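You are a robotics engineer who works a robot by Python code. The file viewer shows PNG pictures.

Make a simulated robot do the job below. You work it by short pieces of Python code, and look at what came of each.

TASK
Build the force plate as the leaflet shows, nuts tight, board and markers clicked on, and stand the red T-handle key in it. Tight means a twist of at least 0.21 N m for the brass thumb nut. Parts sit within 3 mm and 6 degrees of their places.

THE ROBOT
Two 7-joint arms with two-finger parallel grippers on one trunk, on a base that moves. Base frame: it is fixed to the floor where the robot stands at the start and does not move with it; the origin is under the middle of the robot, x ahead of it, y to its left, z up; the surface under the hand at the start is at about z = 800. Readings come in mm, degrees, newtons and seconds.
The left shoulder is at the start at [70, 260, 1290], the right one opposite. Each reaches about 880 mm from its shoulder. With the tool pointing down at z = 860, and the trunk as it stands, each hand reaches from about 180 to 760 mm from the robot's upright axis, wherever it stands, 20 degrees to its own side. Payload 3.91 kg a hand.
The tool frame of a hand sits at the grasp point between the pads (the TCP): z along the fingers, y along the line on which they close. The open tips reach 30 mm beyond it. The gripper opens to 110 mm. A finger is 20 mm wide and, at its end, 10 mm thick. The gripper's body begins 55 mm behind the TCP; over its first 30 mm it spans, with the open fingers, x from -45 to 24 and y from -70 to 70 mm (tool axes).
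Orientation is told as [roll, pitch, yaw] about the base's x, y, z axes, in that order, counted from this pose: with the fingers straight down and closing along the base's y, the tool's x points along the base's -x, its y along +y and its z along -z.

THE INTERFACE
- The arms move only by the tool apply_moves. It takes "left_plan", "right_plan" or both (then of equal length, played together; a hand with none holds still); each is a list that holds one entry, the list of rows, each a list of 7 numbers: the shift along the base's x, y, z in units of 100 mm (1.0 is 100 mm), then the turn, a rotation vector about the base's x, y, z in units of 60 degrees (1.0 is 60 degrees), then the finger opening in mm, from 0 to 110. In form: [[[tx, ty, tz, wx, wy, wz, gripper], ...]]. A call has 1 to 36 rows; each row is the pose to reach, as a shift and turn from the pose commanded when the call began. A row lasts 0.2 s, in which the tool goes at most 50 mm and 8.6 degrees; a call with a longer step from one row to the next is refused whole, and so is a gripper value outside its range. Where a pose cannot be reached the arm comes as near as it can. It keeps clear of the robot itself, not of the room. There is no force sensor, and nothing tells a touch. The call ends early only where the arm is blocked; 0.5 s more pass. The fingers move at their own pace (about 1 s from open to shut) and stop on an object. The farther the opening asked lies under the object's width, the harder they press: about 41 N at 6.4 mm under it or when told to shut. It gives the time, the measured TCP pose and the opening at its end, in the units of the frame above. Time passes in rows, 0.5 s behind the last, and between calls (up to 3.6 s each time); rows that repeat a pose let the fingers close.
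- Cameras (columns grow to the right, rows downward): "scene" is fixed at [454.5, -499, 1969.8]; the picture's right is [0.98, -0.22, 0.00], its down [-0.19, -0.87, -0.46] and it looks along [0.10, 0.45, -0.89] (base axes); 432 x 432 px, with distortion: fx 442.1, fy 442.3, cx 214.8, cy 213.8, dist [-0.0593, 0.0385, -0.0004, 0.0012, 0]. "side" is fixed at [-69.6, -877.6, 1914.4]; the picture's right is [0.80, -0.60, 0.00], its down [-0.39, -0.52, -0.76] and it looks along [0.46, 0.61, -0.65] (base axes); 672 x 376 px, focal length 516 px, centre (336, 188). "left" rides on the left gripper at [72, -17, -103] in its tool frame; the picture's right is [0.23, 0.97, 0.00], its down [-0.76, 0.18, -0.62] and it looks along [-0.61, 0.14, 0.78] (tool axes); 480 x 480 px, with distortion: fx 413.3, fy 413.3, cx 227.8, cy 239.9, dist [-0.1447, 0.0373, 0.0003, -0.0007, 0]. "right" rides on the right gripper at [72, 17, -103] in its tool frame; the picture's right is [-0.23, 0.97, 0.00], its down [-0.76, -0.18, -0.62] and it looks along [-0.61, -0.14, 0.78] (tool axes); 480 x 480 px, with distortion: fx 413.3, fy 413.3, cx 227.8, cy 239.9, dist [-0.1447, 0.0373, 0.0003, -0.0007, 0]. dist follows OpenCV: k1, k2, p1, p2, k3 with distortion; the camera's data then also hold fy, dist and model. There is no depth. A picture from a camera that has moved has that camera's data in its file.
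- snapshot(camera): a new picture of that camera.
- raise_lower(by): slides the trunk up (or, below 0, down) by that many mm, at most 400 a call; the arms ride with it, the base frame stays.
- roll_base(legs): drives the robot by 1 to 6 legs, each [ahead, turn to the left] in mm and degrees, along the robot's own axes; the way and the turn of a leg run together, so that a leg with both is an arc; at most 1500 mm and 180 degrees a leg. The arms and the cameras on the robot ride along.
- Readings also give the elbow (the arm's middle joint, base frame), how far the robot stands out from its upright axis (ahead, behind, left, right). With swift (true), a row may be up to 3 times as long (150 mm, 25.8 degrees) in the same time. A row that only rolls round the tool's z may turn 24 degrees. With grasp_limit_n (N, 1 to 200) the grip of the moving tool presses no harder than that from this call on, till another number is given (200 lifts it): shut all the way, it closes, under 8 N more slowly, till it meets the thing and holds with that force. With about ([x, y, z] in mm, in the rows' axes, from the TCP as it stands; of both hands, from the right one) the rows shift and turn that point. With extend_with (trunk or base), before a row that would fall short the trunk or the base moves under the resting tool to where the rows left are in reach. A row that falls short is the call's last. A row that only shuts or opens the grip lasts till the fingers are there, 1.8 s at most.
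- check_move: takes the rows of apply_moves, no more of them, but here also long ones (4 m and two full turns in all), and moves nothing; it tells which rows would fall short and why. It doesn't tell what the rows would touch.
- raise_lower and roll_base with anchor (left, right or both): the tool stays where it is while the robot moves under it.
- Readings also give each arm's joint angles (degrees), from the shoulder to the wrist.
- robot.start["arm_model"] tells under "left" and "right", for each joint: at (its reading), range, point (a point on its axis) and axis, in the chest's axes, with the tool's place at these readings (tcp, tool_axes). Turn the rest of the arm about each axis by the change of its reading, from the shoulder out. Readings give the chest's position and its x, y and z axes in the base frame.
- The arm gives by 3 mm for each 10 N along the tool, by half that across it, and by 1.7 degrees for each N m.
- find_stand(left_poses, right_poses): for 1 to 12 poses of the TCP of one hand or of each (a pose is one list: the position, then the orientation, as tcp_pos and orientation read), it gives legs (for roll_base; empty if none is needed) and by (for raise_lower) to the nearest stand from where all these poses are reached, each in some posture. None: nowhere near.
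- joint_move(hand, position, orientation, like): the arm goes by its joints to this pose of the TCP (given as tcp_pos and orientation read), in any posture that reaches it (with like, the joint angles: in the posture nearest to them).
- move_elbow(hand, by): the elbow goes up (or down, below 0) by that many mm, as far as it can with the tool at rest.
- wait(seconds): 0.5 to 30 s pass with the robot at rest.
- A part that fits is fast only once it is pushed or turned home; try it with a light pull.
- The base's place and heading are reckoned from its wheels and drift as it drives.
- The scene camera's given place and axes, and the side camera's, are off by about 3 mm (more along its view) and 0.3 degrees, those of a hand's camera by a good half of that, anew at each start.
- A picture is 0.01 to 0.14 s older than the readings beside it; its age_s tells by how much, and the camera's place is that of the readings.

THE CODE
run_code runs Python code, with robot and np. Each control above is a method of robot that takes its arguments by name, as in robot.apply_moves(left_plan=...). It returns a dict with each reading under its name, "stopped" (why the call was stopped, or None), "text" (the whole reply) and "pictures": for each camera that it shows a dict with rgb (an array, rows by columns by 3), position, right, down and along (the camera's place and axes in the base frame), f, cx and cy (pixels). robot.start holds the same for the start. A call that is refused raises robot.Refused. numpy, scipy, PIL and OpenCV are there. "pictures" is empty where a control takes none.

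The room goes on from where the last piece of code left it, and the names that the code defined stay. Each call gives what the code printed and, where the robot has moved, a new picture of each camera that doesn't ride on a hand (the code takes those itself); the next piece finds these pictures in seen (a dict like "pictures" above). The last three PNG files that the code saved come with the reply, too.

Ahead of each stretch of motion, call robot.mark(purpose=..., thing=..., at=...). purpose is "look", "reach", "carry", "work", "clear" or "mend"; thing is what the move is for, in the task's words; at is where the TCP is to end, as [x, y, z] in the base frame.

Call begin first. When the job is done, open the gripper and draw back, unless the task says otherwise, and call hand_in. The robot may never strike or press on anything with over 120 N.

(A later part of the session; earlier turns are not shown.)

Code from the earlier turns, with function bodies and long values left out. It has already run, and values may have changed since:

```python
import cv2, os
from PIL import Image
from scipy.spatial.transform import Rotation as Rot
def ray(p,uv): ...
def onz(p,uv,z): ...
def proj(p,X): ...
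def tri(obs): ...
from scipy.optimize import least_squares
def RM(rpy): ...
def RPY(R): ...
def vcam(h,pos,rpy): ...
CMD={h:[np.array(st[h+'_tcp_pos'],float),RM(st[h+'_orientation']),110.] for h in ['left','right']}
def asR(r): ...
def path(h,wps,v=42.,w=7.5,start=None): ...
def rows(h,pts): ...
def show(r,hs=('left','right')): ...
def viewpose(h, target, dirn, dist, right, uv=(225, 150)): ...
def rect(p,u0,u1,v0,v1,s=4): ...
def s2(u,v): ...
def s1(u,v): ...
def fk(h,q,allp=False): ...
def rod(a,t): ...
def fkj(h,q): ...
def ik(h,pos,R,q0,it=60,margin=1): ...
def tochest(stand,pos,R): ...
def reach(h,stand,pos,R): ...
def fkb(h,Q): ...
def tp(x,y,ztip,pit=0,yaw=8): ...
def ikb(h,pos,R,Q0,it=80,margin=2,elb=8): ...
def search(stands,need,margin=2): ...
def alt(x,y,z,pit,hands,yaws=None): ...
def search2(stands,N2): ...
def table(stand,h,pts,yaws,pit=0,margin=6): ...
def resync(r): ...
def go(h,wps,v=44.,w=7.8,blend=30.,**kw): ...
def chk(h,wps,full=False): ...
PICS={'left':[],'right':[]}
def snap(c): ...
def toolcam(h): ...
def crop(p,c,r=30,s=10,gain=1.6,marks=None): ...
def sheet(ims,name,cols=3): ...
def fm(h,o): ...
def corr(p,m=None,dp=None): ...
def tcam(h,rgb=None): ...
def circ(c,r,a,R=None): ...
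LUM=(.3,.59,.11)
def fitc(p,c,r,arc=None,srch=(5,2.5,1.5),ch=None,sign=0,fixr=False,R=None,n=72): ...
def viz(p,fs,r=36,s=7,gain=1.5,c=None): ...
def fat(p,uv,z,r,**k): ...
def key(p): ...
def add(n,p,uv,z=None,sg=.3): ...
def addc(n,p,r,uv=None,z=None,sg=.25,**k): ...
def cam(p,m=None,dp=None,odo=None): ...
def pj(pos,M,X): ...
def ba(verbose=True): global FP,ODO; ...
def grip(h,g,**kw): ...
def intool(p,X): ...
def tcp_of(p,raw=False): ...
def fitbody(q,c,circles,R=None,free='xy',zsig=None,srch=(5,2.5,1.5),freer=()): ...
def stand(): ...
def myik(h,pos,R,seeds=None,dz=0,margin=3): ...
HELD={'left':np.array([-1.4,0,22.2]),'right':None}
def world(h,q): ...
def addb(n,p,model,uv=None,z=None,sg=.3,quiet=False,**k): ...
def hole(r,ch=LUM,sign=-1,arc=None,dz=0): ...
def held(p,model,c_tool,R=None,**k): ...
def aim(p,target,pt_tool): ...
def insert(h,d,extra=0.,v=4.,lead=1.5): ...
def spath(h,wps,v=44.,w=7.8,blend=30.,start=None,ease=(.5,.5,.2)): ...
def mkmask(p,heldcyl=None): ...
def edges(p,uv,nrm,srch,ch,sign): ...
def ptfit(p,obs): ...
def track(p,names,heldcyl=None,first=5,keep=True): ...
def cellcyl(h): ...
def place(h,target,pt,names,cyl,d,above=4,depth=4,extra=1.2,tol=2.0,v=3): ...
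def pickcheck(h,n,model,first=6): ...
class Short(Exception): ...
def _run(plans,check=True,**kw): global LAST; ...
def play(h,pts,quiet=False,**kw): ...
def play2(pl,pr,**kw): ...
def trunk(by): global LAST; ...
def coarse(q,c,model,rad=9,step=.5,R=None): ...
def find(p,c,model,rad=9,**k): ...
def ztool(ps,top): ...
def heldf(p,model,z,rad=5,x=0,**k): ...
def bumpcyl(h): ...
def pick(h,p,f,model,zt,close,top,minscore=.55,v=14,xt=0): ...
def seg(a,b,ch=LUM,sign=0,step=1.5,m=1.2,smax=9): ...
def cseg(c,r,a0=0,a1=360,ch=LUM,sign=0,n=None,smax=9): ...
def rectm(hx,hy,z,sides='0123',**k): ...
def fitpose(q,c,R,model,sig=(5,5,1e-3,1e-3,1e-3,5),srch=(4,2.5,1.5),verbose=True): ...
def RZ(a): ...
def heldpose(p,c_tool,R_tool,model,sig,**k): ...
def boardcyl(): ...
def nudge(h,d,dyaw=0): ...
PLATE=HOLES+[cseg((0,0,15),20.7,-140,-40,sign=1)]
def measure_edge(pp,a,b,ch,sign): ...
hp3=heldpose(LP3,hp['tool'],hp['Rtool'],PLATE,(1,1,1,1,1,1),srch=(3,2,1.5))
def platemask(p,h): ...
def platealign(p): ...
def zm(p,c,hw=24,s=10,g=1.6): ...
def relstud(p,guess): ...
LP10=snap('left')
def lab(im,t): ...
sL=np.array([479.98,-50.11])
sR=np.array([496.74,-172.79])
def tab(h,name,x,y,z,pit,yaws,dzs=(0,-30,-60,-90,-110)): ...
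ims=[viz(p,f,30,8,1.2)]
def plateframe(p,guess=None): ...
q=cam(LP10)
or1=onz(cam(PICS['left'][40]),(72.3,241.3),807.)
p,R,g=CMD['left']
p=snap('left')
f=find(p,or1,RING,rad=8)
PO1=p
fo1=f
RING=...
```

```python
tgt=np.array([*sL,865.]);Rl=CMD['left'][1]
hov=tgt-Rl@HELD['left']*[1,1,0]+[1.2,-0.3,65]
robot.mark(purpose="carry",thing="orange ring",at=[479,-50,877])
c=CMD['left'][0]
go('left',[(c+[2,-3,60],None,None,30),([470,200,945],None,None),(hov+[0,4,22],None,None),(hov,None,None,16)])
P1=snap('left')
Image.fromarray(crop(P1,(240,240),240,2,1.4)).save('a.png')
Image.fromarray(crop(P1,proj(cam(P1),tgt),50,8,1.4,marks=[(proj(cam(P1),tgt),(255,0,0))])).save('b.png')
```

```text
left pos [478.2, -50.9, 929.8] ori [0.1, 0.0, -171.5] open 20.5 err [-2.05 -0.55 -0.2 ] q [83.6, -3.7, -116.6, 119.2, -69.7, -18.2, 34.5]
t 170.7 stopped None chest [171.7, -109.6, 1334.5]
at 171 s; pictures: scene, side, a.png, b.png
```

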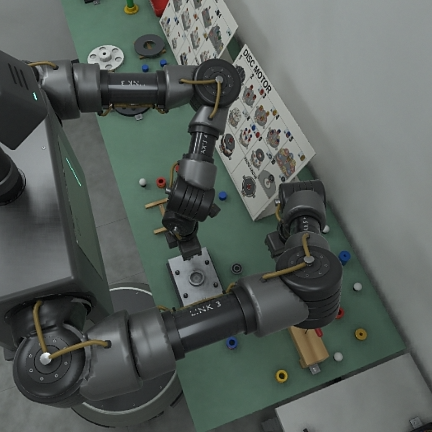

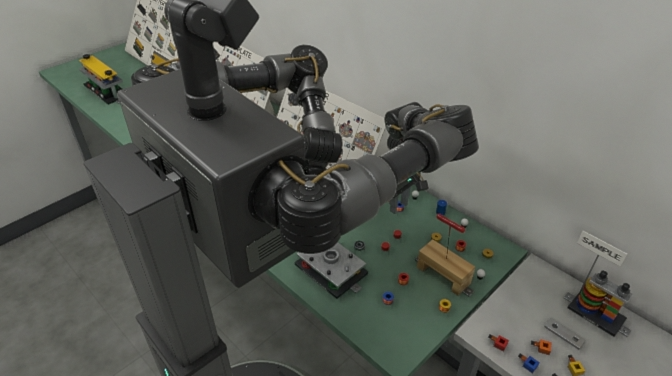

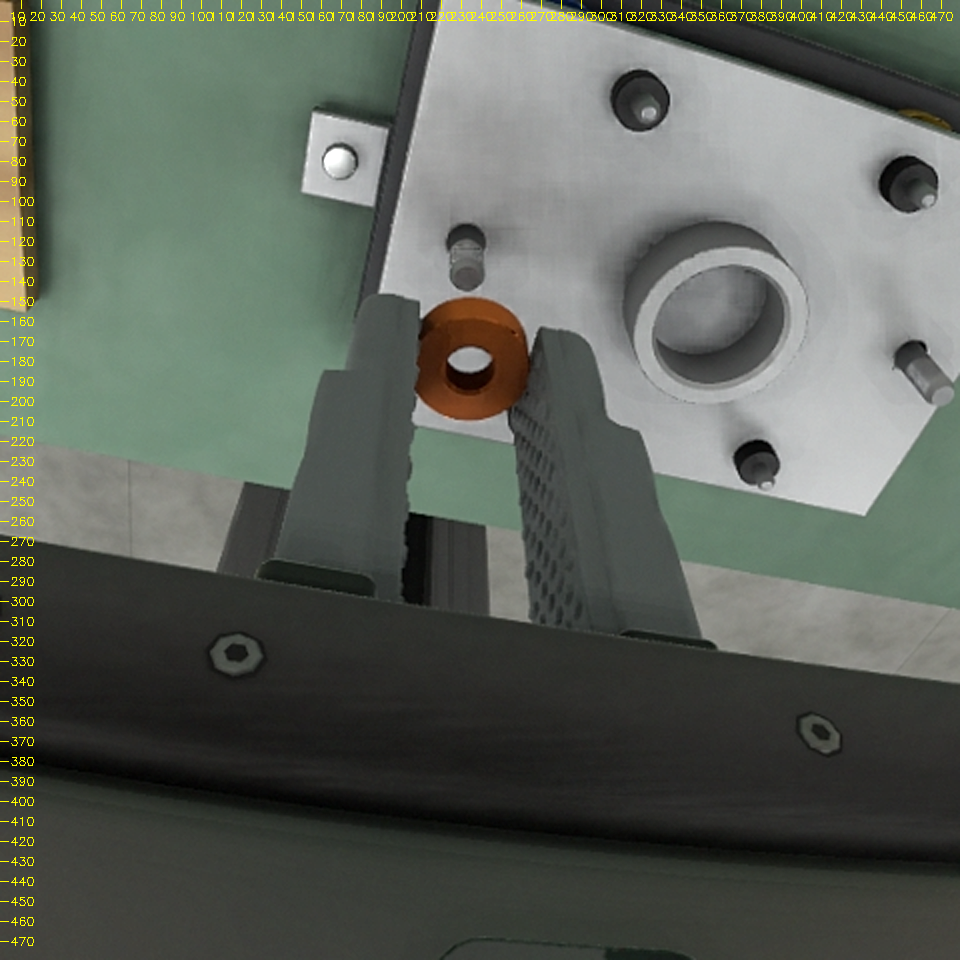

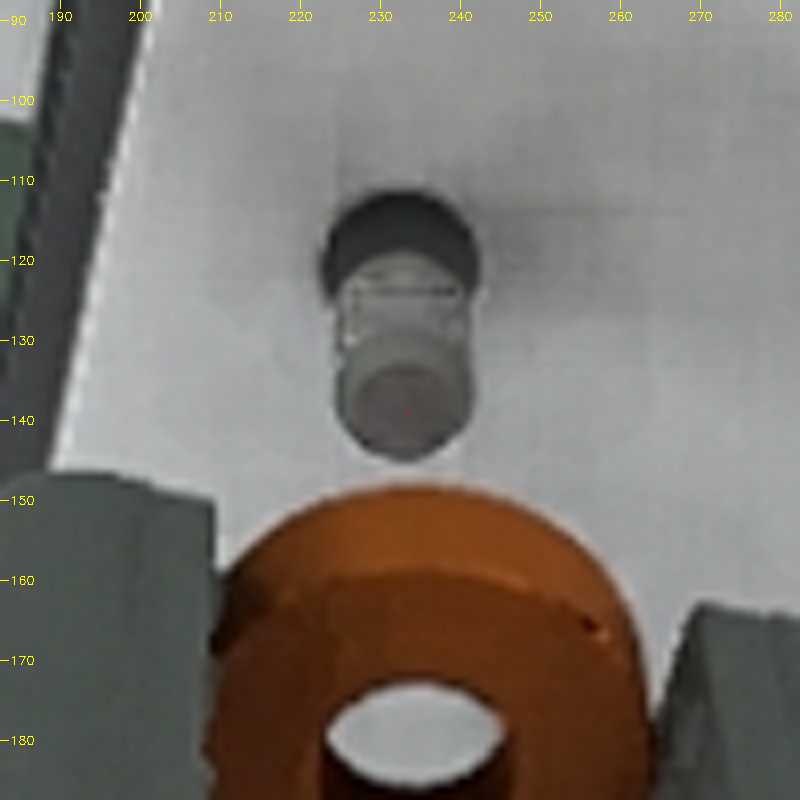

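```python
print(len(PLATE),[ (len(k['P']),k['P'][0],k['P'][-1],k['sign']) for k in PLATE])
def pfit(p,c,yaw,cyl=None,srch=(4,2,1.5),sig=(2,2,.8,.15,.15,1)):
    q=cam(p);q['mask']=mkmask(p,cyl);f=fitpose(q,c,RZ(yaw),PLATE,sig=sig,srch=srch);f['p']=p;return f
f51=pfit(P1,[488.5,-111.5,845],97.84,[((0.9,0.2),11.5,24,33)])
f50=pfit(LP10,[488.5,-111,845],97.84,[((0,0),22,16,32)])
p40=PICS['left'][40];t,Rt=tcp_of(PICS['left'][41]);c40=t+Rt@hp3['tool'];print(c40)
f40=pfit(p40,c40,98.4,None,srch=(8,4,2,1.5),sig=(4,4,.8,.15,.15,2))
sheet([viz(p,f,240,2,1.3,c=(240,240)) for p,f in((P1,f51),(p40,f40))],'a.png',2)
```

```text
3 [(37, array([66.72,  0.  ,  0.  ]), array([66.65, -0.8 ,  0.  ]), -1), (37, array([-57.28,   0.  ,   0.  ]), array([-57.35,  -0.8 ,   0.  ]), -1), (46, array([-15.86, -13.31,  15.  ]), array([ 15.34, -13.9 ,  15.  ]), 1)]
pose [ 488.83 -111.29  845.31] yaw 97.91 x [ 0.16 -0.35  0.31 -0.01 -0.01  0.07] res [0.3, 0.07, -0.07]
pose [ 488.29 -110.17  844.57] yaw 97.81 x [ 0.85  0.1  -0.43  0.   -0.   -0.03] res [0.44, 0.06]
[458.93 396.54 806.67]
pose [459.52 396.61 807.2 ] yaw 101.24 x [-0.01 -0.59  0.53 -0.    0.01  2.84] res [0.09, -0.01, -0.04]
at 171 s; pictures: a.png
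```

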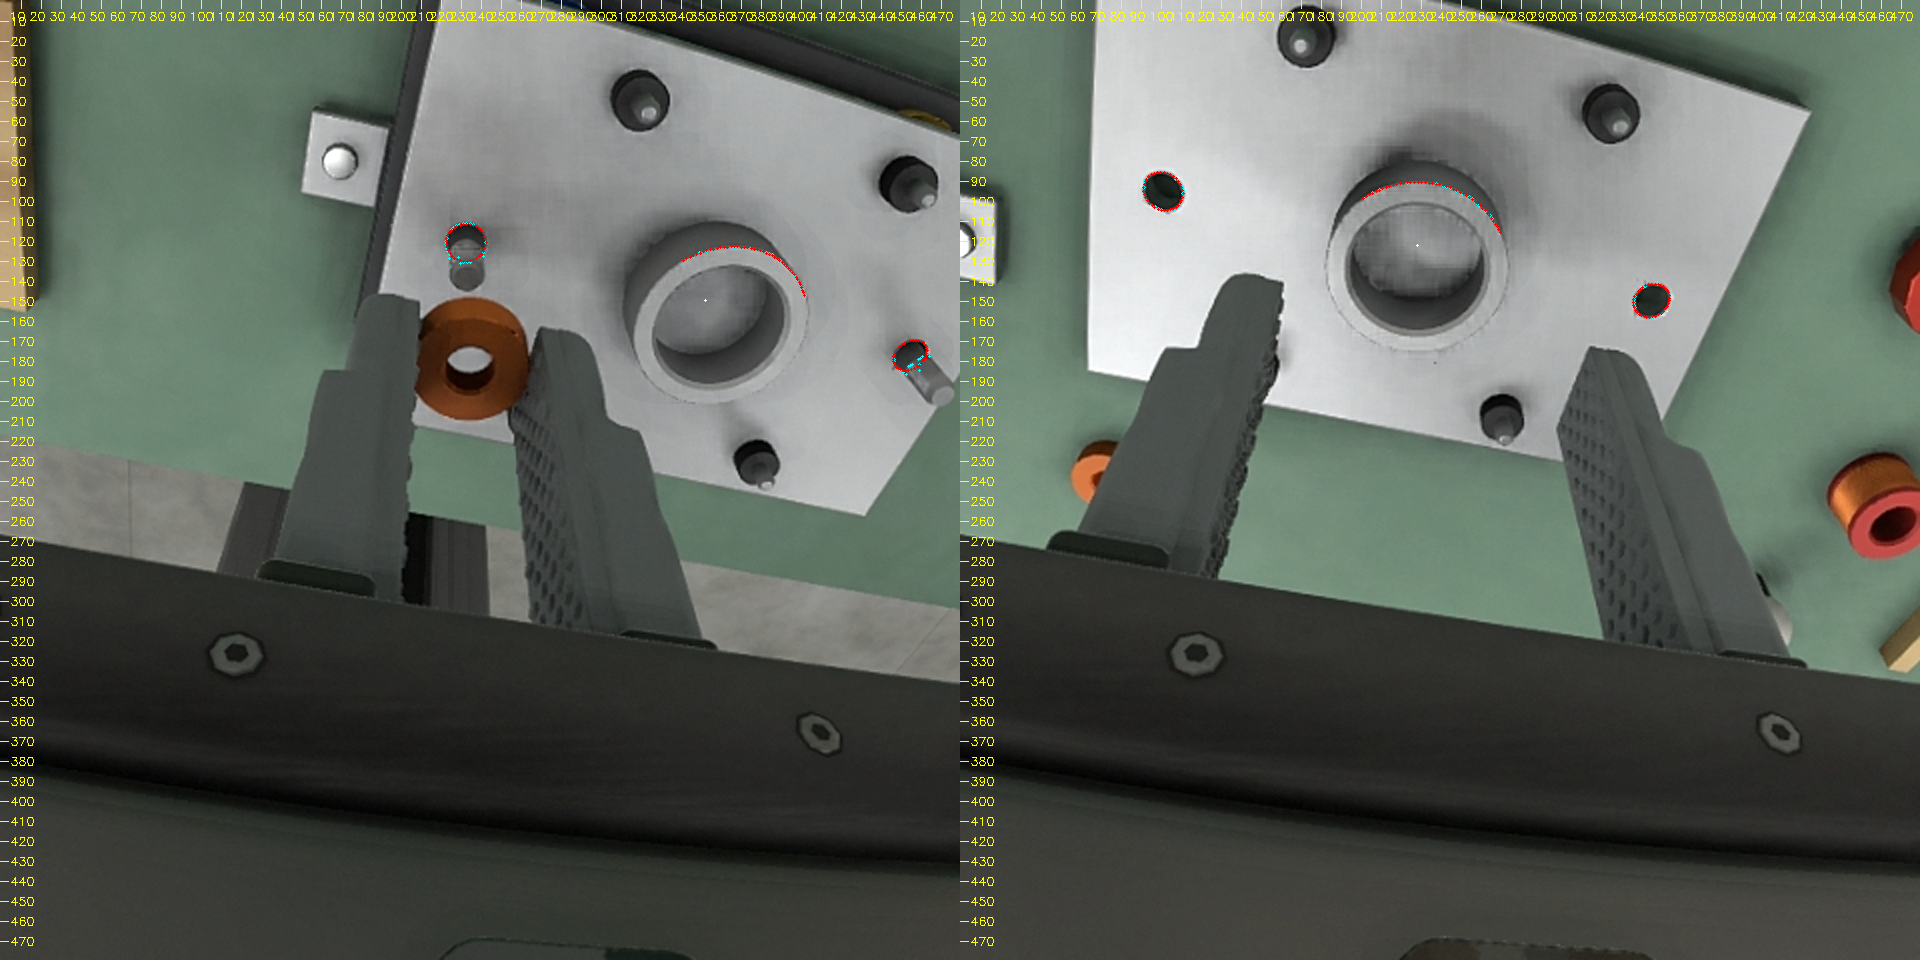

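```python
def toplate(p,f):
    q=cam(p);R=f['R'];o=dict(q);o['position']=R.T@(q['position']-f['c'])
    for k in('right','down','along'):o[k]=R.T@q[k]
    return o
Q40,Q50,Q51=toplate(p40,f40),toplate(LP10,f50),toplate(P1,f51)
G={'fl':[(Q40,(170.5,22.5)),(Q50,(153.5,55.5)),(Q51,(324.3,56.3))],'fr':[(Q40,(329.5,63.5)),(Q50,(372,110)),(Q51,(463.5,100))],'nr':[(Q40,(272.5,220)),(Q50,(287.5,296)),(Q51,(383,242.3))]}
ims=[];PT={}
for n,L in G.items():
    ob=[]
    for q,uv in L:
        f=fitc(q,onz(q,uv,14.),1.55,srch=(2,1.5),sign=1,ch=LUM,fixr=True);ob.append((q,f['uv']));ims.append(viz(q,f,25,6,2.2))
    X,res=tri(ob);print(n,X,res);PT[n]=ob
    for q,uv in L:
        try:
            f=fitbody(q,[X[0],X[1],0],[dict(r=6.5,dz=0,sign=-1,arc=[(215,325)]),dict(r=6.5,dz=4,sign=-1,arc=[(60,170)])],freer=[(1,'dz')],srch=(3,2,1.5))
            print('   base',f['c'],[round(k['dz'],2) for k in f['circles']],f['res'])
        except Exception as e: print(e)
sheet(ims,'a.png',3)
for q in (Q40,Q51):
    f=fitbody(q,[0,0,15],[dict(r=16,dz=0,sign=-1,arc=[(20,160)]),dict(r=20.7,dz=0,sign=1,arc=[(215,325)]),dict(r=16,dz=0,sign=0,arc=[(200,340)])],freer=[(0,'r'),(2,'r')],srch=(3,2,1.5));print(f['c'],[round(k['r'],2) for k in f['circles']],f['res'])
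```

```text
fl [ 34.23 -42.03  14.35] [array([0.3, 0.5]), array([-0.5, -0.3]), array([ 0.1, -0.3])]
   base [ 34.13 -41.33   0.  ] [0, np.float64(0.51)] [(-0.09, 0.15), (-0.01, 0.25)]
   base [ 34.37 -41.27   0.  ] [0, np.float64(2.08)] [(-0.04, 0.22), (-0.05, 0.2)]
   base [ 33.25 -41.86   0.  ] [0, np.float64(2.16)] [(-0.34, 0.44), (-0.06, 0.09)]
fr [-34.19 -41.71  13.25] [array([-0.2, -0.2]), array([0.5, 0.3]), array([-0.2, -0. ])]
   base [-34.84 -41.8    0.  ] [0, np.float64(2.32)] [(-0.39, 0.39), (-0.1, 0.15)]
   base [-34.67 -41.94   0.  ] [0, np.float64(3.71)] [(-0.6, 0.6), (0.0, 0.14)]
   base [-34.55 -41.76   0.  ] [0, np.float64(3.72)] [(-0.09, 0.2), (-0.6, 0.79)]
nr [-34.18  42.44  13.06] [array([ 0. , -0.1]), array([0., 0.]), array([-0.,  0.])]
   base [-34.7   42.58   0.  ] [0, np.float64(4.38)] [(-0.02, 0.2), (-0.04, 0.17)]
   base [-34.73  42.18   0.  ] [0, np.float64(5.28)] [(-0.15, 0.32), (0.0, 0.25)]
   base [-34.81  42.23   0.  ] [0, np.float64(4.39)] [(-0.15, 0.34), (-0.13, 0.27)]
[ 0.01 -0.   15.  ] [np.float64(15.35), 20.7, np.float64(16.43)] [(0.01, 0.06), (0.03, 0.11), (-0.01, 0.07)]
[-0.12  0.04 15.  ] [np.float64(15.12), 20.7, np.float64(16.5)] [(0.02, 0.18), (-0.01, 0.09), (-0.05, 0.17)]
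at 171 s; pictures: a.png
```

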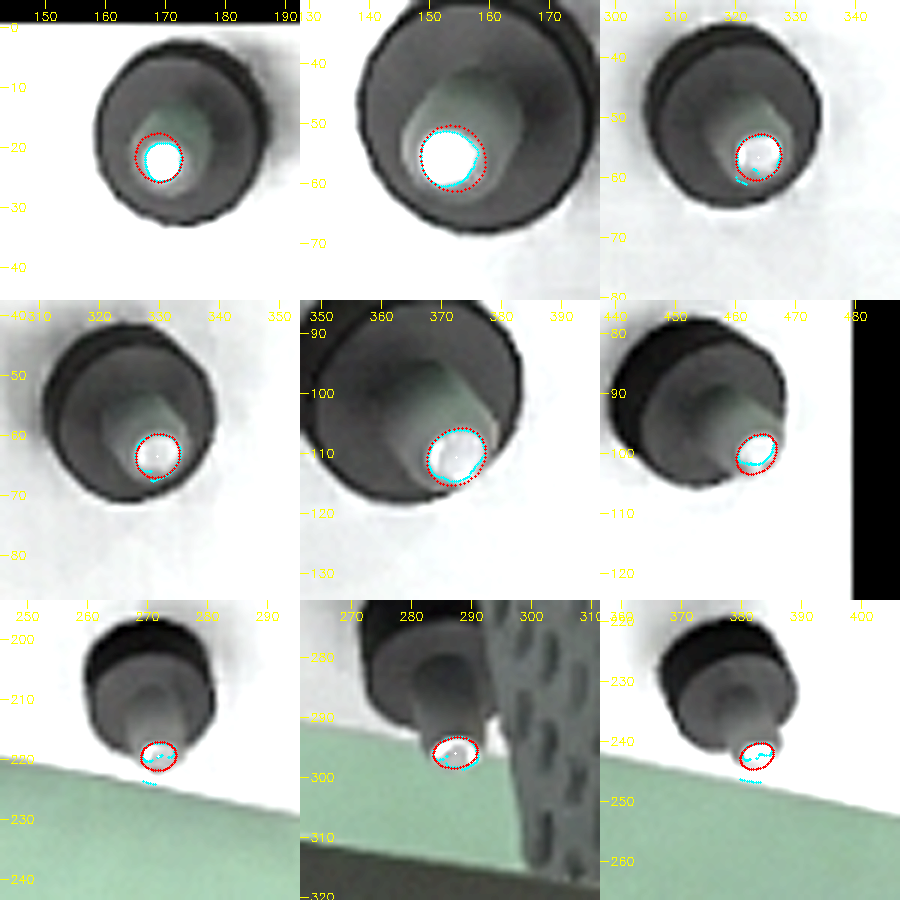

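```python
def arcm(c,r,a0,a1,sign,ch=LUM,smax=9,n=None):
    a=np.radians(np.linspace(a0,a1,n or max(6,int((a1-a0)/360*r*9))));return dict(P=np.array(c,float)+r*np.c_[np.cos(a),np.sin(a),0*a],T=np.c_[-np.sin(a),np.cos(a),0*a],ch=ch,sign=sign,smax=smax)
def segm(p0,p1,sign,ch=LUM,n=30,smax=9):
    p0,p1=np.array(p0,float),np.array(p1,float);return dict(P=np.linspace(p0,p1,n),T=np.tile((p1-p0)/np.linalg.norm(p1-p0),(n,1)),ch=ch,sign=sign,smax=smax)
PP={'fl':(34,-42),'fr':(-34,-42),'nl':(34,42),'nr':(-34,42)}
PAR=dict(r=6.1,h=4.5,cr=20.7,ci=16.45,L=80.,W=55.)
def pmodel(q,c,R,skip=(),par=PAR,edges_=True):
    o=R.T@(q['position']-c);M=[]
    for n,(x,y) in PP.items():
        if n in skip: continue
        az=np.degrees(np.arctan2(o[1]-y,o[0]-x))
        M.append(arcm((x,y,0),par['r'],az-80,az+80,-1))
        M.append(arcm((x,y,par['h']),par['r'],az+100,az+148,-1));M.append(arcm((x,y,par['h']),par['r'],az+212,az+260,-1))
    if 'collar' not in skip:
        az=np.degrees(np.arctan2(o[1],o[0]))
        M.append(arcm((0,0,15),par['cr'],az-65,az+65,1,n=24))
    if edges_:
        L,W=par['L'],par['W'];V=[(L,-W),(L,W),(-L,W),(-L,-W)]
        for i in range(4):
            a,b=np.array(V[i]+(0,)),np.array(V[(i+1)%4]+(0,));u=(b-a)/np.linalg.norm(b-a);nrm=np.array([u[1],-u[0],0])
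            if (o-a)@nrm<-3: M.append(segm(a+3*u,b-3*u,1,ch=(.5,0,.5),n=24))
    out=[]
    for k in M:
        X=c+k['P']@R.T;v=X-q['position'];ok=(v@q['along'])/np.linalg.norm(v,axis=1)>.72
        if ok.sum()>2: k['P']=k['P'][ok];k['T']=k['T'][ok];out.append(k)
    return out
PC=np.array([488.5,-111.4,845.]);PY=97.84
def occl(p,cyls):
    """mask world cylinders (x,y,r,z0,z1)"""
    q=cam(p);m=np.zeros((480,480),np.uint8);a=np.linspace(0,6.283,30)
    for x,y,r,z0,z1 in cyls:
        X=np.vstack([circ((x,y,z),r,a) for z in(z0,z1)]);v=X-q['position']
        if ((v@q['along'])/np.linalg.norm(v,axis=1)).min()<.6: continue
        cv2.fillConvexPoly(m,cv2.convexHull(np.round(proj(q,X)).astype(np.int32)),1)
    return cv2.dilate(m,np.ones((3,3),np.uint8))
OCC=[(*sL,4.5,850,865),(*sR,4.5,850,865)]
def pfit(p,cyl=None,c=None,yaw=None,skip=(),srch=(5,2.5,1.5),sig=(2,2,.8,.12,.12,.3),par=PAR,verbose=True,occ=None,extra=None):
    q=cam(p);q['mask']=mkmask(p,cyl)|occl(p,OCC if occ is None else occ)
    if extra is not None: q['mask']|=extra
    c=PC if c is None else np.array(c,float);R=RZ(PY if yaw is None else yaw)
    f=fitpose(q,c,R,pmodel(q,c,R,skip,par),sig=sig,srch=srch,verbose=verbose);f['p']=p;f['q']=q;return f
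g51=pfit(P1,[((0.9,0.2),11.5,24,33)])
g50=pfit(LP10,[((0,0),22,16,32)],c=f50['c'])
g40=pfit(p40,None,c=f40['c'],yaw=f40['yaw'],occ=[])
sheet([viz(p,f,240,2,1.3,c=(240,240)) for p,f in((P1,g51),(p40,g40))],'a.png',2)
```

```text
pose [ 488.85 -111.54  845.21] yaw 97.89 x [-0.18 -0.32  0.21 -0.03 -0.    0.05] res [0.02, 0.18, -0.09, -0.11, 0.35, 0.85, -0.12, 0.62, 0.71, -0.0, -0.92, -0.68]
pose [ 488.14 -110.21  844.25] yaw 98.05 x [-0.02  0.16 -0.32 -0.49  0.37  0.21] res [-0.18, 0.61, -0.27, -0.17, 0.31, 0.69, -0.54, 1.62, -0.23, -0.28, -1.25]
pose [459.33 396.44 806.71] yaw 101.26 x [-0.14  0.21 -0.49  0.    0.03  0.03] res [-0.25, 0.39, -0.49, -0.32, -0.07, 0.68, -0.57, 0.79, 0.74, 0.12, -0.3, -0.44, -0.35]
at 171 s; pictures: a.png
```

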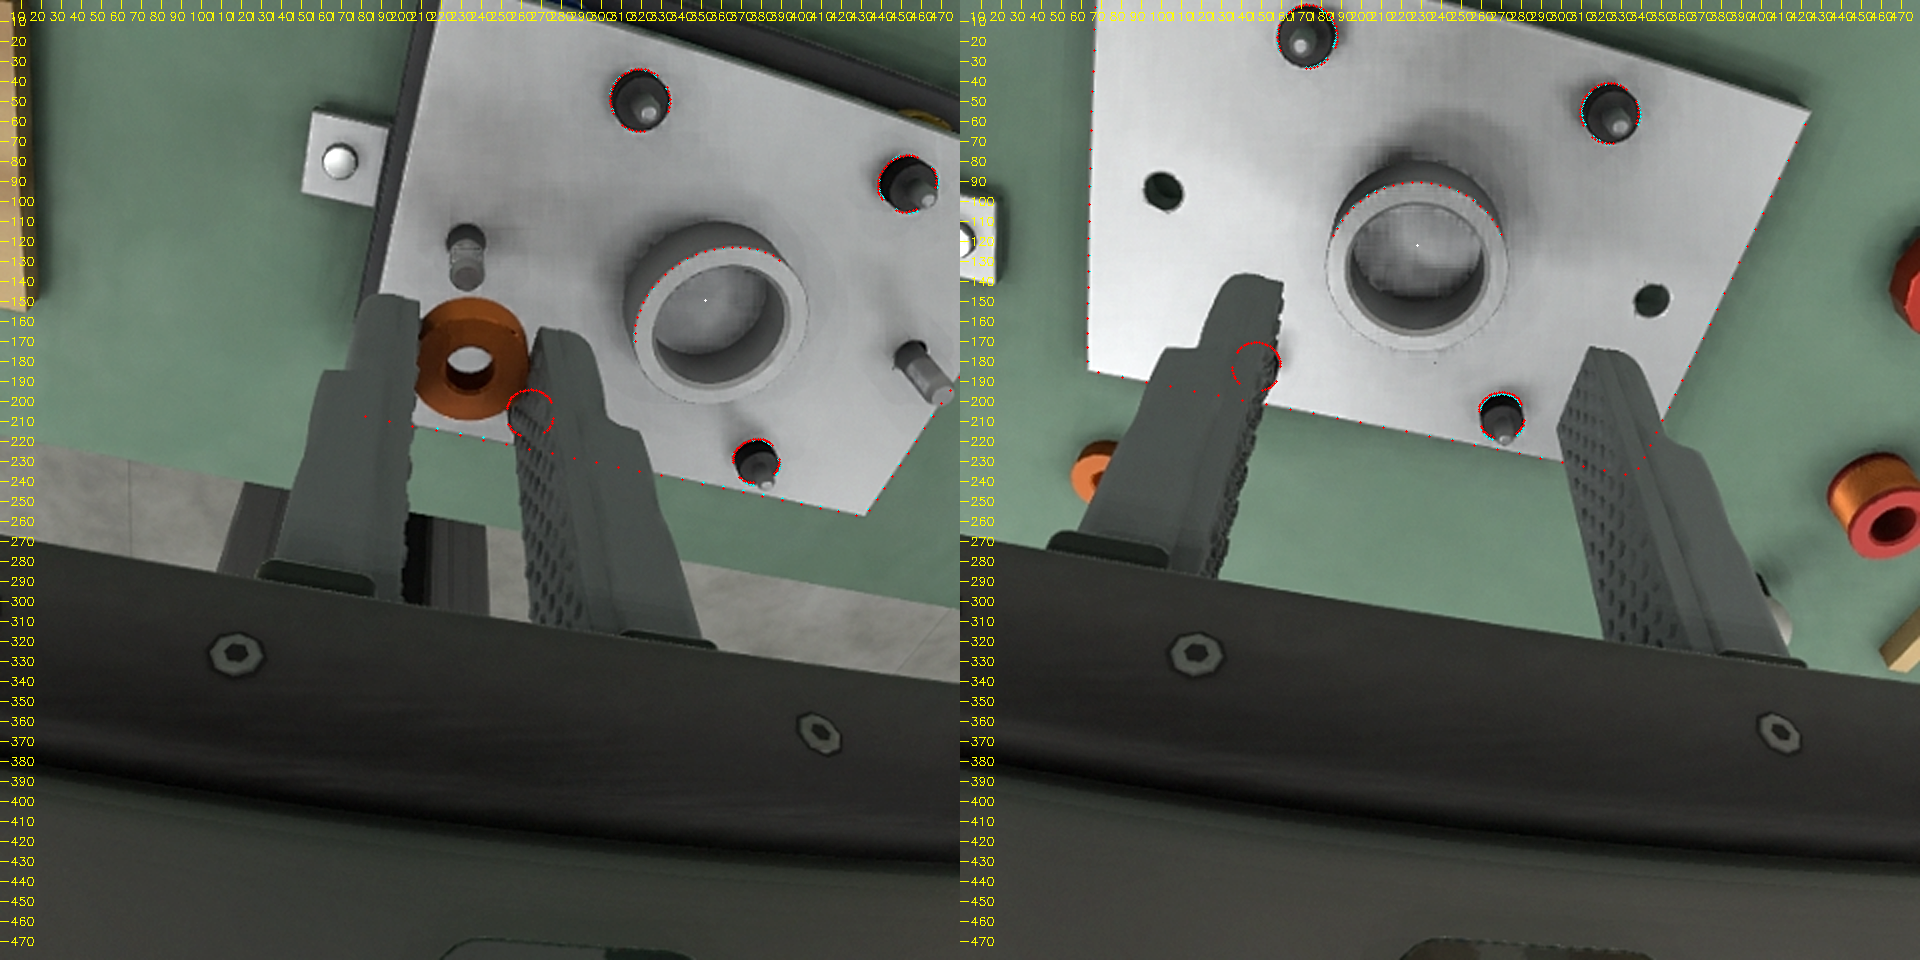

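```python
def setpp(x,y):
    PP.update({'fl':(x,-y),'fr':(-x,-y),'nl':(x,y),'nr':(-x,y)})
def jointpar(gs,keys=('r','h','cr','L','W')):
    D=[]
    for g in gs:
        q=g['q'];M=pmodel(q,g['c'],g['R']);d=[]
        for k in M:
            uv=proj(q,g['c']+k['P']@g['R'].T);tg=proj(q,g['c']+(k['P']+k['T']*.2)@g['R'].T)-uv;tg/=np.linalg.norm(tg,axis=1)[:,None];nr=np.c_[-tg[:,1],tg[:,0]]
            E,b,ok=edges(q,uv,nr,2.5,k['ch'],k['sign']);d.append((E,nr,ok))
        # derivatives of the model points by the parameters
        dP=[]
        for kk in list(keys)+['px','py']:
            par=dict(PAR);x0,y0=PP['nl']
            if kk in par: par[kk]+=1e-4
            else: setpp(x0+1e-4*(kk=='px'),y0+1e-4*(kk=='py'))
            M2=pmodel(q,g['c'],g['R'],par=par);setpp(x0,y0)
            dP.append([(a['P']-b['P'])/1e-4 for a,b in zip(M2,M)])
        D.append((g,M,d,dP))
    n=len(keys)+2
    def f(x):
        r=[]
        for i,(g,M,d,dP) in enumerate(D):
            u=x[n+6*i:n+6*i+6];c=g['c']+u[:3];R=Rot.from_rotvec(np.radians(u[3:])).as_matrix()@g['R']
            for j,(k,(E,nr,ok)) in enumerate(zip(M,d)):
                P=k['P']+sum(x[m]*dP[m][j] for m in range(n));r.append(.5*np.sum((proj(g['q'],c+P@R.T)-E)*nr,1)[ok])
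            r.append(np.degrees(R[:2,2])/.1);r.append([u[2]/.8])
        return np.concatenate(r)
    s=least_squares(f,np.zeros(n+6*len(gs)),loss='cauchy',f_scale=.3)
    for m,kk in enumerate(keys): PAR[kk]+=s.x[m]
    setpp(PP['nl'][0]+s.x[n-2],PP['nl'][1]+s.x[n-1]);print(PAR,PP['nl'],np.median(np.abs(s.fun))*2)
for it in range(2):
    jointpar([g40,g50,g51])
    g51=pfit(P1,[((0.9,0.2),11.5,24,33)]);g50=pfit(LP10,[((0,0),22,16,32)],c=f50['c']);g40=pfit(p40,None,c=f40['c'],yaw=f40['yaw'],occ=[])
def studs(p,g):
    q=cam(p);o=[]
    for s in(1,-1):
        X=g['c']+g['R']@np.array([62*s,0,20.]);uv=proj(q,X)
        if uv.min()<10 or uv.max()>474: continue
        f=fitbody(q,X,[dict(r=2.9,dz=0,sign=0,arc=[(200,340)]),dict(r=2.9,dz=0,sign=0,arc=[(40,140)])],srch=(2,1.5));print(s,'stud in plate',g['R'].T@(f['c']-g['c']),f['res']);o.append(viz(p,f,20,10,1.3))
    return o
sheet(studs(P1,g51)+studs(LP10,g50),'a.png',2)
```

```text
{'r': np.float64(5.936472039547454), 'h': np.float64(5.8334168061269045), 'cr': np.float64(20.680142937117942), 'ci': 16.45, 'L': np.float64(79.67421091874006), 'W': np.float64(54.490207264529076)} (np.float64(34.09255622507943), np.float64(42.08221978412635)) 0.0864712757631578
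pose [ 488.82 -111.48  845.01] yaw 97.91 x [-0.12 -0.3   0.01 -0.01 -0.01  0.07] res [0.02, 0.11, 0.02, 0.02, -0.06, 0.07, 0.05, -0.02, -0.0, -0.16, -0.06, -0.01]
pose [ 488.13 -110.15  844.28] yaw 97.96 x [ 0.04  0.15 -0.29 -0.04  0.15  0.12] res [-0.01, 0.26, 0.09, -0.0, 0.13, 0.06, 0.04, 0.06, -0.06, -0.17, 0.05]
pose [459.44 396.55 807.1 ] yaw 101.24 x [-0.05  0.09 -0.1   0.01  0.01  0.01] res [-0.06, -0.04, -0.01, 0.06, -0.02, 0.03, -0.08, 0.0, -0.07, 0.08, -0.06, 0.08, 0.02]
{'r': np.float64(5.942421059158945), 'h': np.float64(5.868539323232679), 'cr': np.float64(20.686386911503835), 'ci': 16.45, 'L': np.float64(79.65846495332465), 'W': np.float64(54.47978403846022)} (np.float64(34.0867121353811), np.float64(42.086252220518816)) 0.07459847507538997
pose [ 488.81 -111.48  845.01] yaw 97.91 x [-0.12 -0.3   0.01 -0.01 -0.    0.07] res [0.02, 0.06, -0.02, -0.01, -0.09, 0.05, 0.05, -0.06, -0.04, -0.17, -0.05, 0.0]
pose [ 488.14 -110.15  844.3 ] yaw 97.97 x [ 0.04  0.15 -0.28 -0.05  0.14  0.13] res [-0.03, 0.21, 0.04, -0.03, 0.08, 0.0, 0.03, -0.0, -0.04, -0.16, 0.07]
pose [459.44 396.55 807.12] yaw 101.24 x [-0.05  0.08 -0.08  0.01  0.01  0.01] res [-0.08, -0.06, -0.03, 0.03, -0.05, -0.0, -0.07, -0.04, -0.11, 0.07, -0.05, 0.09, 0.04]
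1 stud in plate [62.12  0.41 20.  ] [(0.08, 0.12), (0.11, 0.13)]
-1 stud in plate [-61.95   0.45  20.  ] [(0.05, 0.05), (0.19, 0.19)]
1 stud in plate [61.88  0.22 20.  ] [(0.15, 0.15), (0.24, 0.24)]
-1 stud in plate [-61.95   0.25  20.  ] [(0.04, 0.04), (0.09, 0.09)]
at 171 s; pictures: a.png
```

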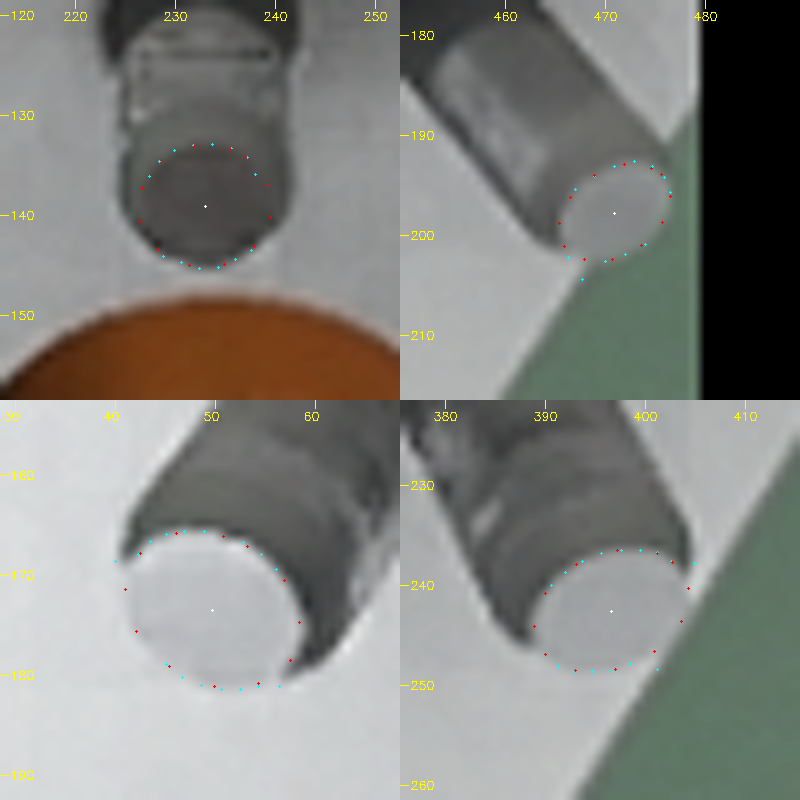

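```python
PC=np.array([488.85,-111.45,845.]);PY=97.9
STL=np.array([62.05,0.4,20.]);STR=np.array([-61.95,0.4,20.])
def paim(p,loc,pt,cyl,**k):
    g=pfit(p,cyl,**k);X=g['c']+g['R']@np.array(loc,float);return aim(p,X,pt),g
RC=[((0.9,0.2),11.5,24,33)];ptr=HELD['left']+[0,0,7]
d,g=paim(P1,STL+[0,0,2.5],ptr,RC)
go('left',[(CMD['left'][0]+d,None,None,14)])
P2=snap('left');d,g=paim(P2,STL,ptr,RC)
Image.fromarray(viz(P2,g,240,2,1.4,c=(240,240))).save('a.png')
```

```text
pose [ 488.81 -111.48  845.01] yaw 97.92 x [-0.03  0.04  0.01 -0.01 -0.    0.02] res [0.02, 0.05, -0.0, -0.01, -0.08, 0.04, 0.04, -0.05, -0.05, -0.16, -0.04, -0.0]
to go [  0.22   0.07 -28.98] tilt [0.08 0.04]
left pos [480.3, -48.5, 898.4] ori [0.1, 0.0, -171.6] open 20.5 err [-0.17  1.78 -2.62] q [80.0, -3.3, -118.9, 115.5, -68.2, -21.0, 30.6]
t 171.9 stopped None chest [171.7, -109.4, 1334.5]
pose [ 488.82 -111.25  845.19] yaw 97.88 x [ 0.21  0.    0.19 -0.16  0.   -0.02] res [0.09, -0.06, -0.04, -0.0, 0.05, -0.11, -0.1, -0.23, 0.04, 0.07]
to go [ 0.07 -1.52 -2.2 ] tilt [0.16 0.15]
at 172 s; pictures: scene, side, a.png
```

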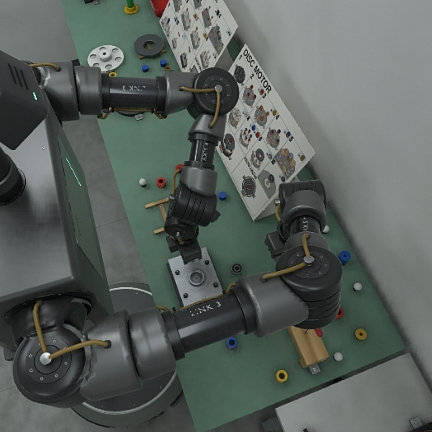

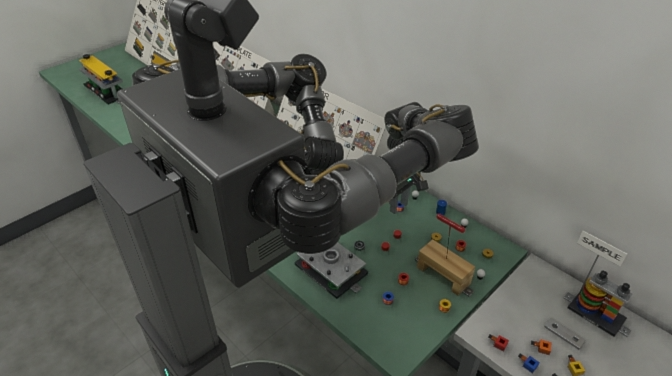

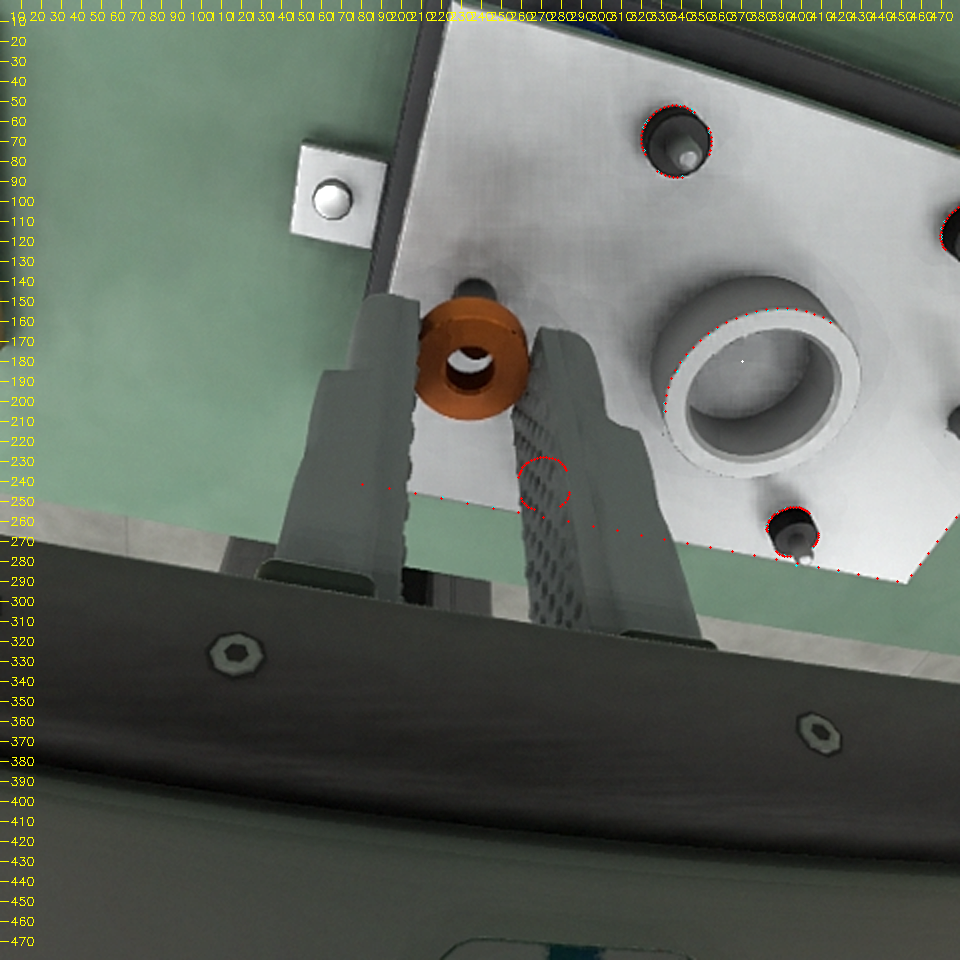

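```python
insert('left',d+[0,0,-20],-0.3,v=4.5,lead=1.2)
P3=snap('left');d,g=paim(P3,STL-[0,0,20],ptr,RC)
Image.fromarray(viz(P3,g,240,2,1.4,c=(240,240))).save('a.png')
```

```text
left pos [480.4, -49.4, 877.8] ori [0.1, 0.0, -171.5] open 20.5 err [-0.14  2.4  -1.33] q [77.4, -3.3, -120.3, 112.4, -66.9, -22.6, 27.7]
t 173.4 stopped None chest [171.8, -109.3, 1334.5]
pose [ 487.63 -110.41  845.23] yaw 97.83 x [ 1.2   1.06  0.23 -0.01 -0.   -0.07] res [0.13, -0.13, 0.0, 0.11, -0.18, -0.09, -0.38, 0.01, 0.15]
to go [-0.15 -0.4  -1.54] tilt [ 0.17 -0.09]
at 173 s; pictures: scene, side, a.png
```

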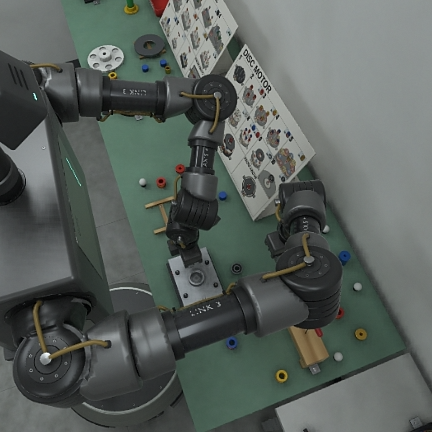

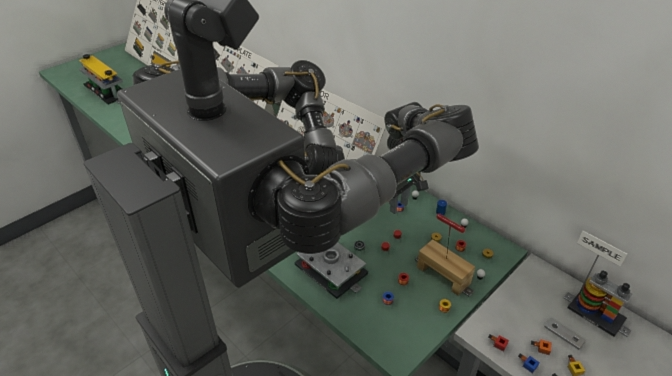

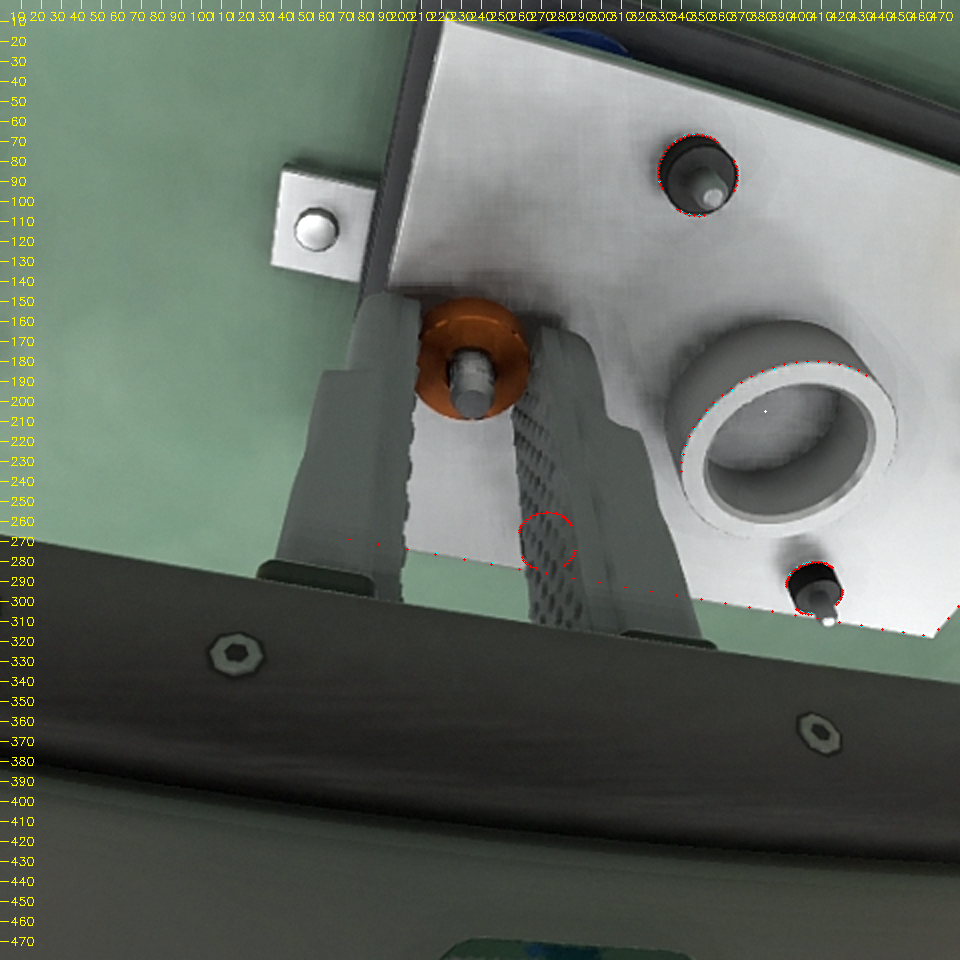

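```python
def fitball(p,c,r=10.,srch=(6,2.5,1.5),arc=None,sign=1,ch=(.3,.2,.5),fixr=False,mask=None):
    q=cam(p) if 'id' in p and 'h' in p else p
    if mask is not None: q=dict(q,mask=mask)
    c=np.array(c,float);v=c-q['position'];D=np.linalg.norm(v);v/=D;al=np.arcsin(r/D)
    for s in srch:
        e1=np.cross(v,q['right']);e1/=np.linalg.norm(e1);e2=np.cross(v,e1);a=np.linspace(0,2*np.pi,72,endpoint=False)
        ring=lambda v,al:q['position']+100*(np.cos(al)*v+np.sin(al)*(np.outer(np.cos(a),e1)+np.outer(np.sin(a),e2)))
        uv=proj(q,ring(v,al));cu=proj(q,q['position']+100*v);nr=(uv-cu)/np.linalg.norm(uv-cu,axis=1)[:,None]
        E,b,ok=edges(q,uv,nr,s,ch,sign)
        if arc is not None:
            an=np.degrees(np.arctan2(*(uv-cu).T[::-1]));ok&=np.any([(an-a0)%360<=(a1-a0) for a0,a1 in arc],0)
        d=ray(q,E[ok]);w=np.sqrt(np.minimum(b[ok]/np.median(b[ok]),1))
        def un(x):
            u=v+e1*x[0]/413+e2*x[1]/413;return u/np.linalg.norm(u),al+(0 if fixr else x[2]/413)
        def f(x):
            u,l=un(x);return np.r_[w*(np.arccos(np.clip(d@u,-1,1))-l)*413,x[2]*1e-3]
        so=least_squares(f,np.zeros(3),loss='cauchy',f_scale=.4 if s<3 else 1.);v,al=un(so.x)
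    cz=q['position']+v*(c[2]-q['position'][2])/v[2];cr=q['position']+v*r/np.sin(al)
    return dict(c=cz,cr=cr,r=np.linalg.norm(cz-q['position'])*np.sin(al),uv=proj(q,cz),E=E[ok],curve=proj(q,ring(v,al)),res=np.median(np.abs(so.fun)),q=q,v=v,al=al,p=p)
p22=PICS['left'][22];b22=fitball(p22,onz(cam(p22),(54,244),820.));print(b22['c'],b22['r'],b22['res'])
mk1=b22['c']
robot.mark(purpose="clear",thing="orange ring",at=[480,-50,915])
p,R,g=CMD['left']
play('left',[(p+[0,-.4,-1.2],R,g),(p+[0,-.4,-1.2],R,34),(p+[0,-.4,-1.2],R,34)])
robot.mark(purpose="reach",thing="marker",at=[mk1[0],mk1[1],878])
go('left',[([p[0],p[1],922],None,None,24),([450,110,920],None,37),([mk1[0]+3,mk1[1]-5,902],None,None),([mk1[0]+1,mk1[1],878],None,None,20)])
PM=snap('left');bm=fitball(PM,mk1,b22['r']);print(bm['c'],bm['r'],bm['res'])
X,res=tri([(b22['q'],b22['uv']),(bm['q'],bm['uv'])]);print(X,res,[np.linalg.norm(X-b['q']['position'])*np.sin(b['al']) for b in(b22,bm)])
sheet([viz(PM,bm,240,2,1.3,c=(240,240)),viz(PM,bm,60,8,1.3)],'a.png',2)
```

```text
[390.96 237.7  820.  ] 10.785890050710202 0.07950197587664762
left pos [479.5, -50.0, 877.1] ori [0.1, 0.0, -171.5] open 34.6 err [-1.04  2.2  -0.83] q [77.2, -3.4, -120.3, 112.0, -66.8, -22.6, 27.5]
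t 174.2 stopped None chest [171.7, -109.3, 1334.5]
left pos [388.8, 240.0, 879.9] ori [0.1, 0.1, -171.7] open 37.0 err [-3.16  2.3   1.9 ] q [71.1, 53.4, -124.2, 135.4, -58.7, -42.0, -13.4]
t 177.1 stopped None chest [170.1, -108.8, 1334.9]
[392.22 237.82 820.  ] 10.768572514388875 0.07231396361031235
[391.66 237.36 819.04] [array([ 0.6, -0. ]), array([0.4, 0.5])] [np.float64(10.84474625087859), np.float64(10.837975222857901)]
at 177 s; pictures: scene, side, a.png
```

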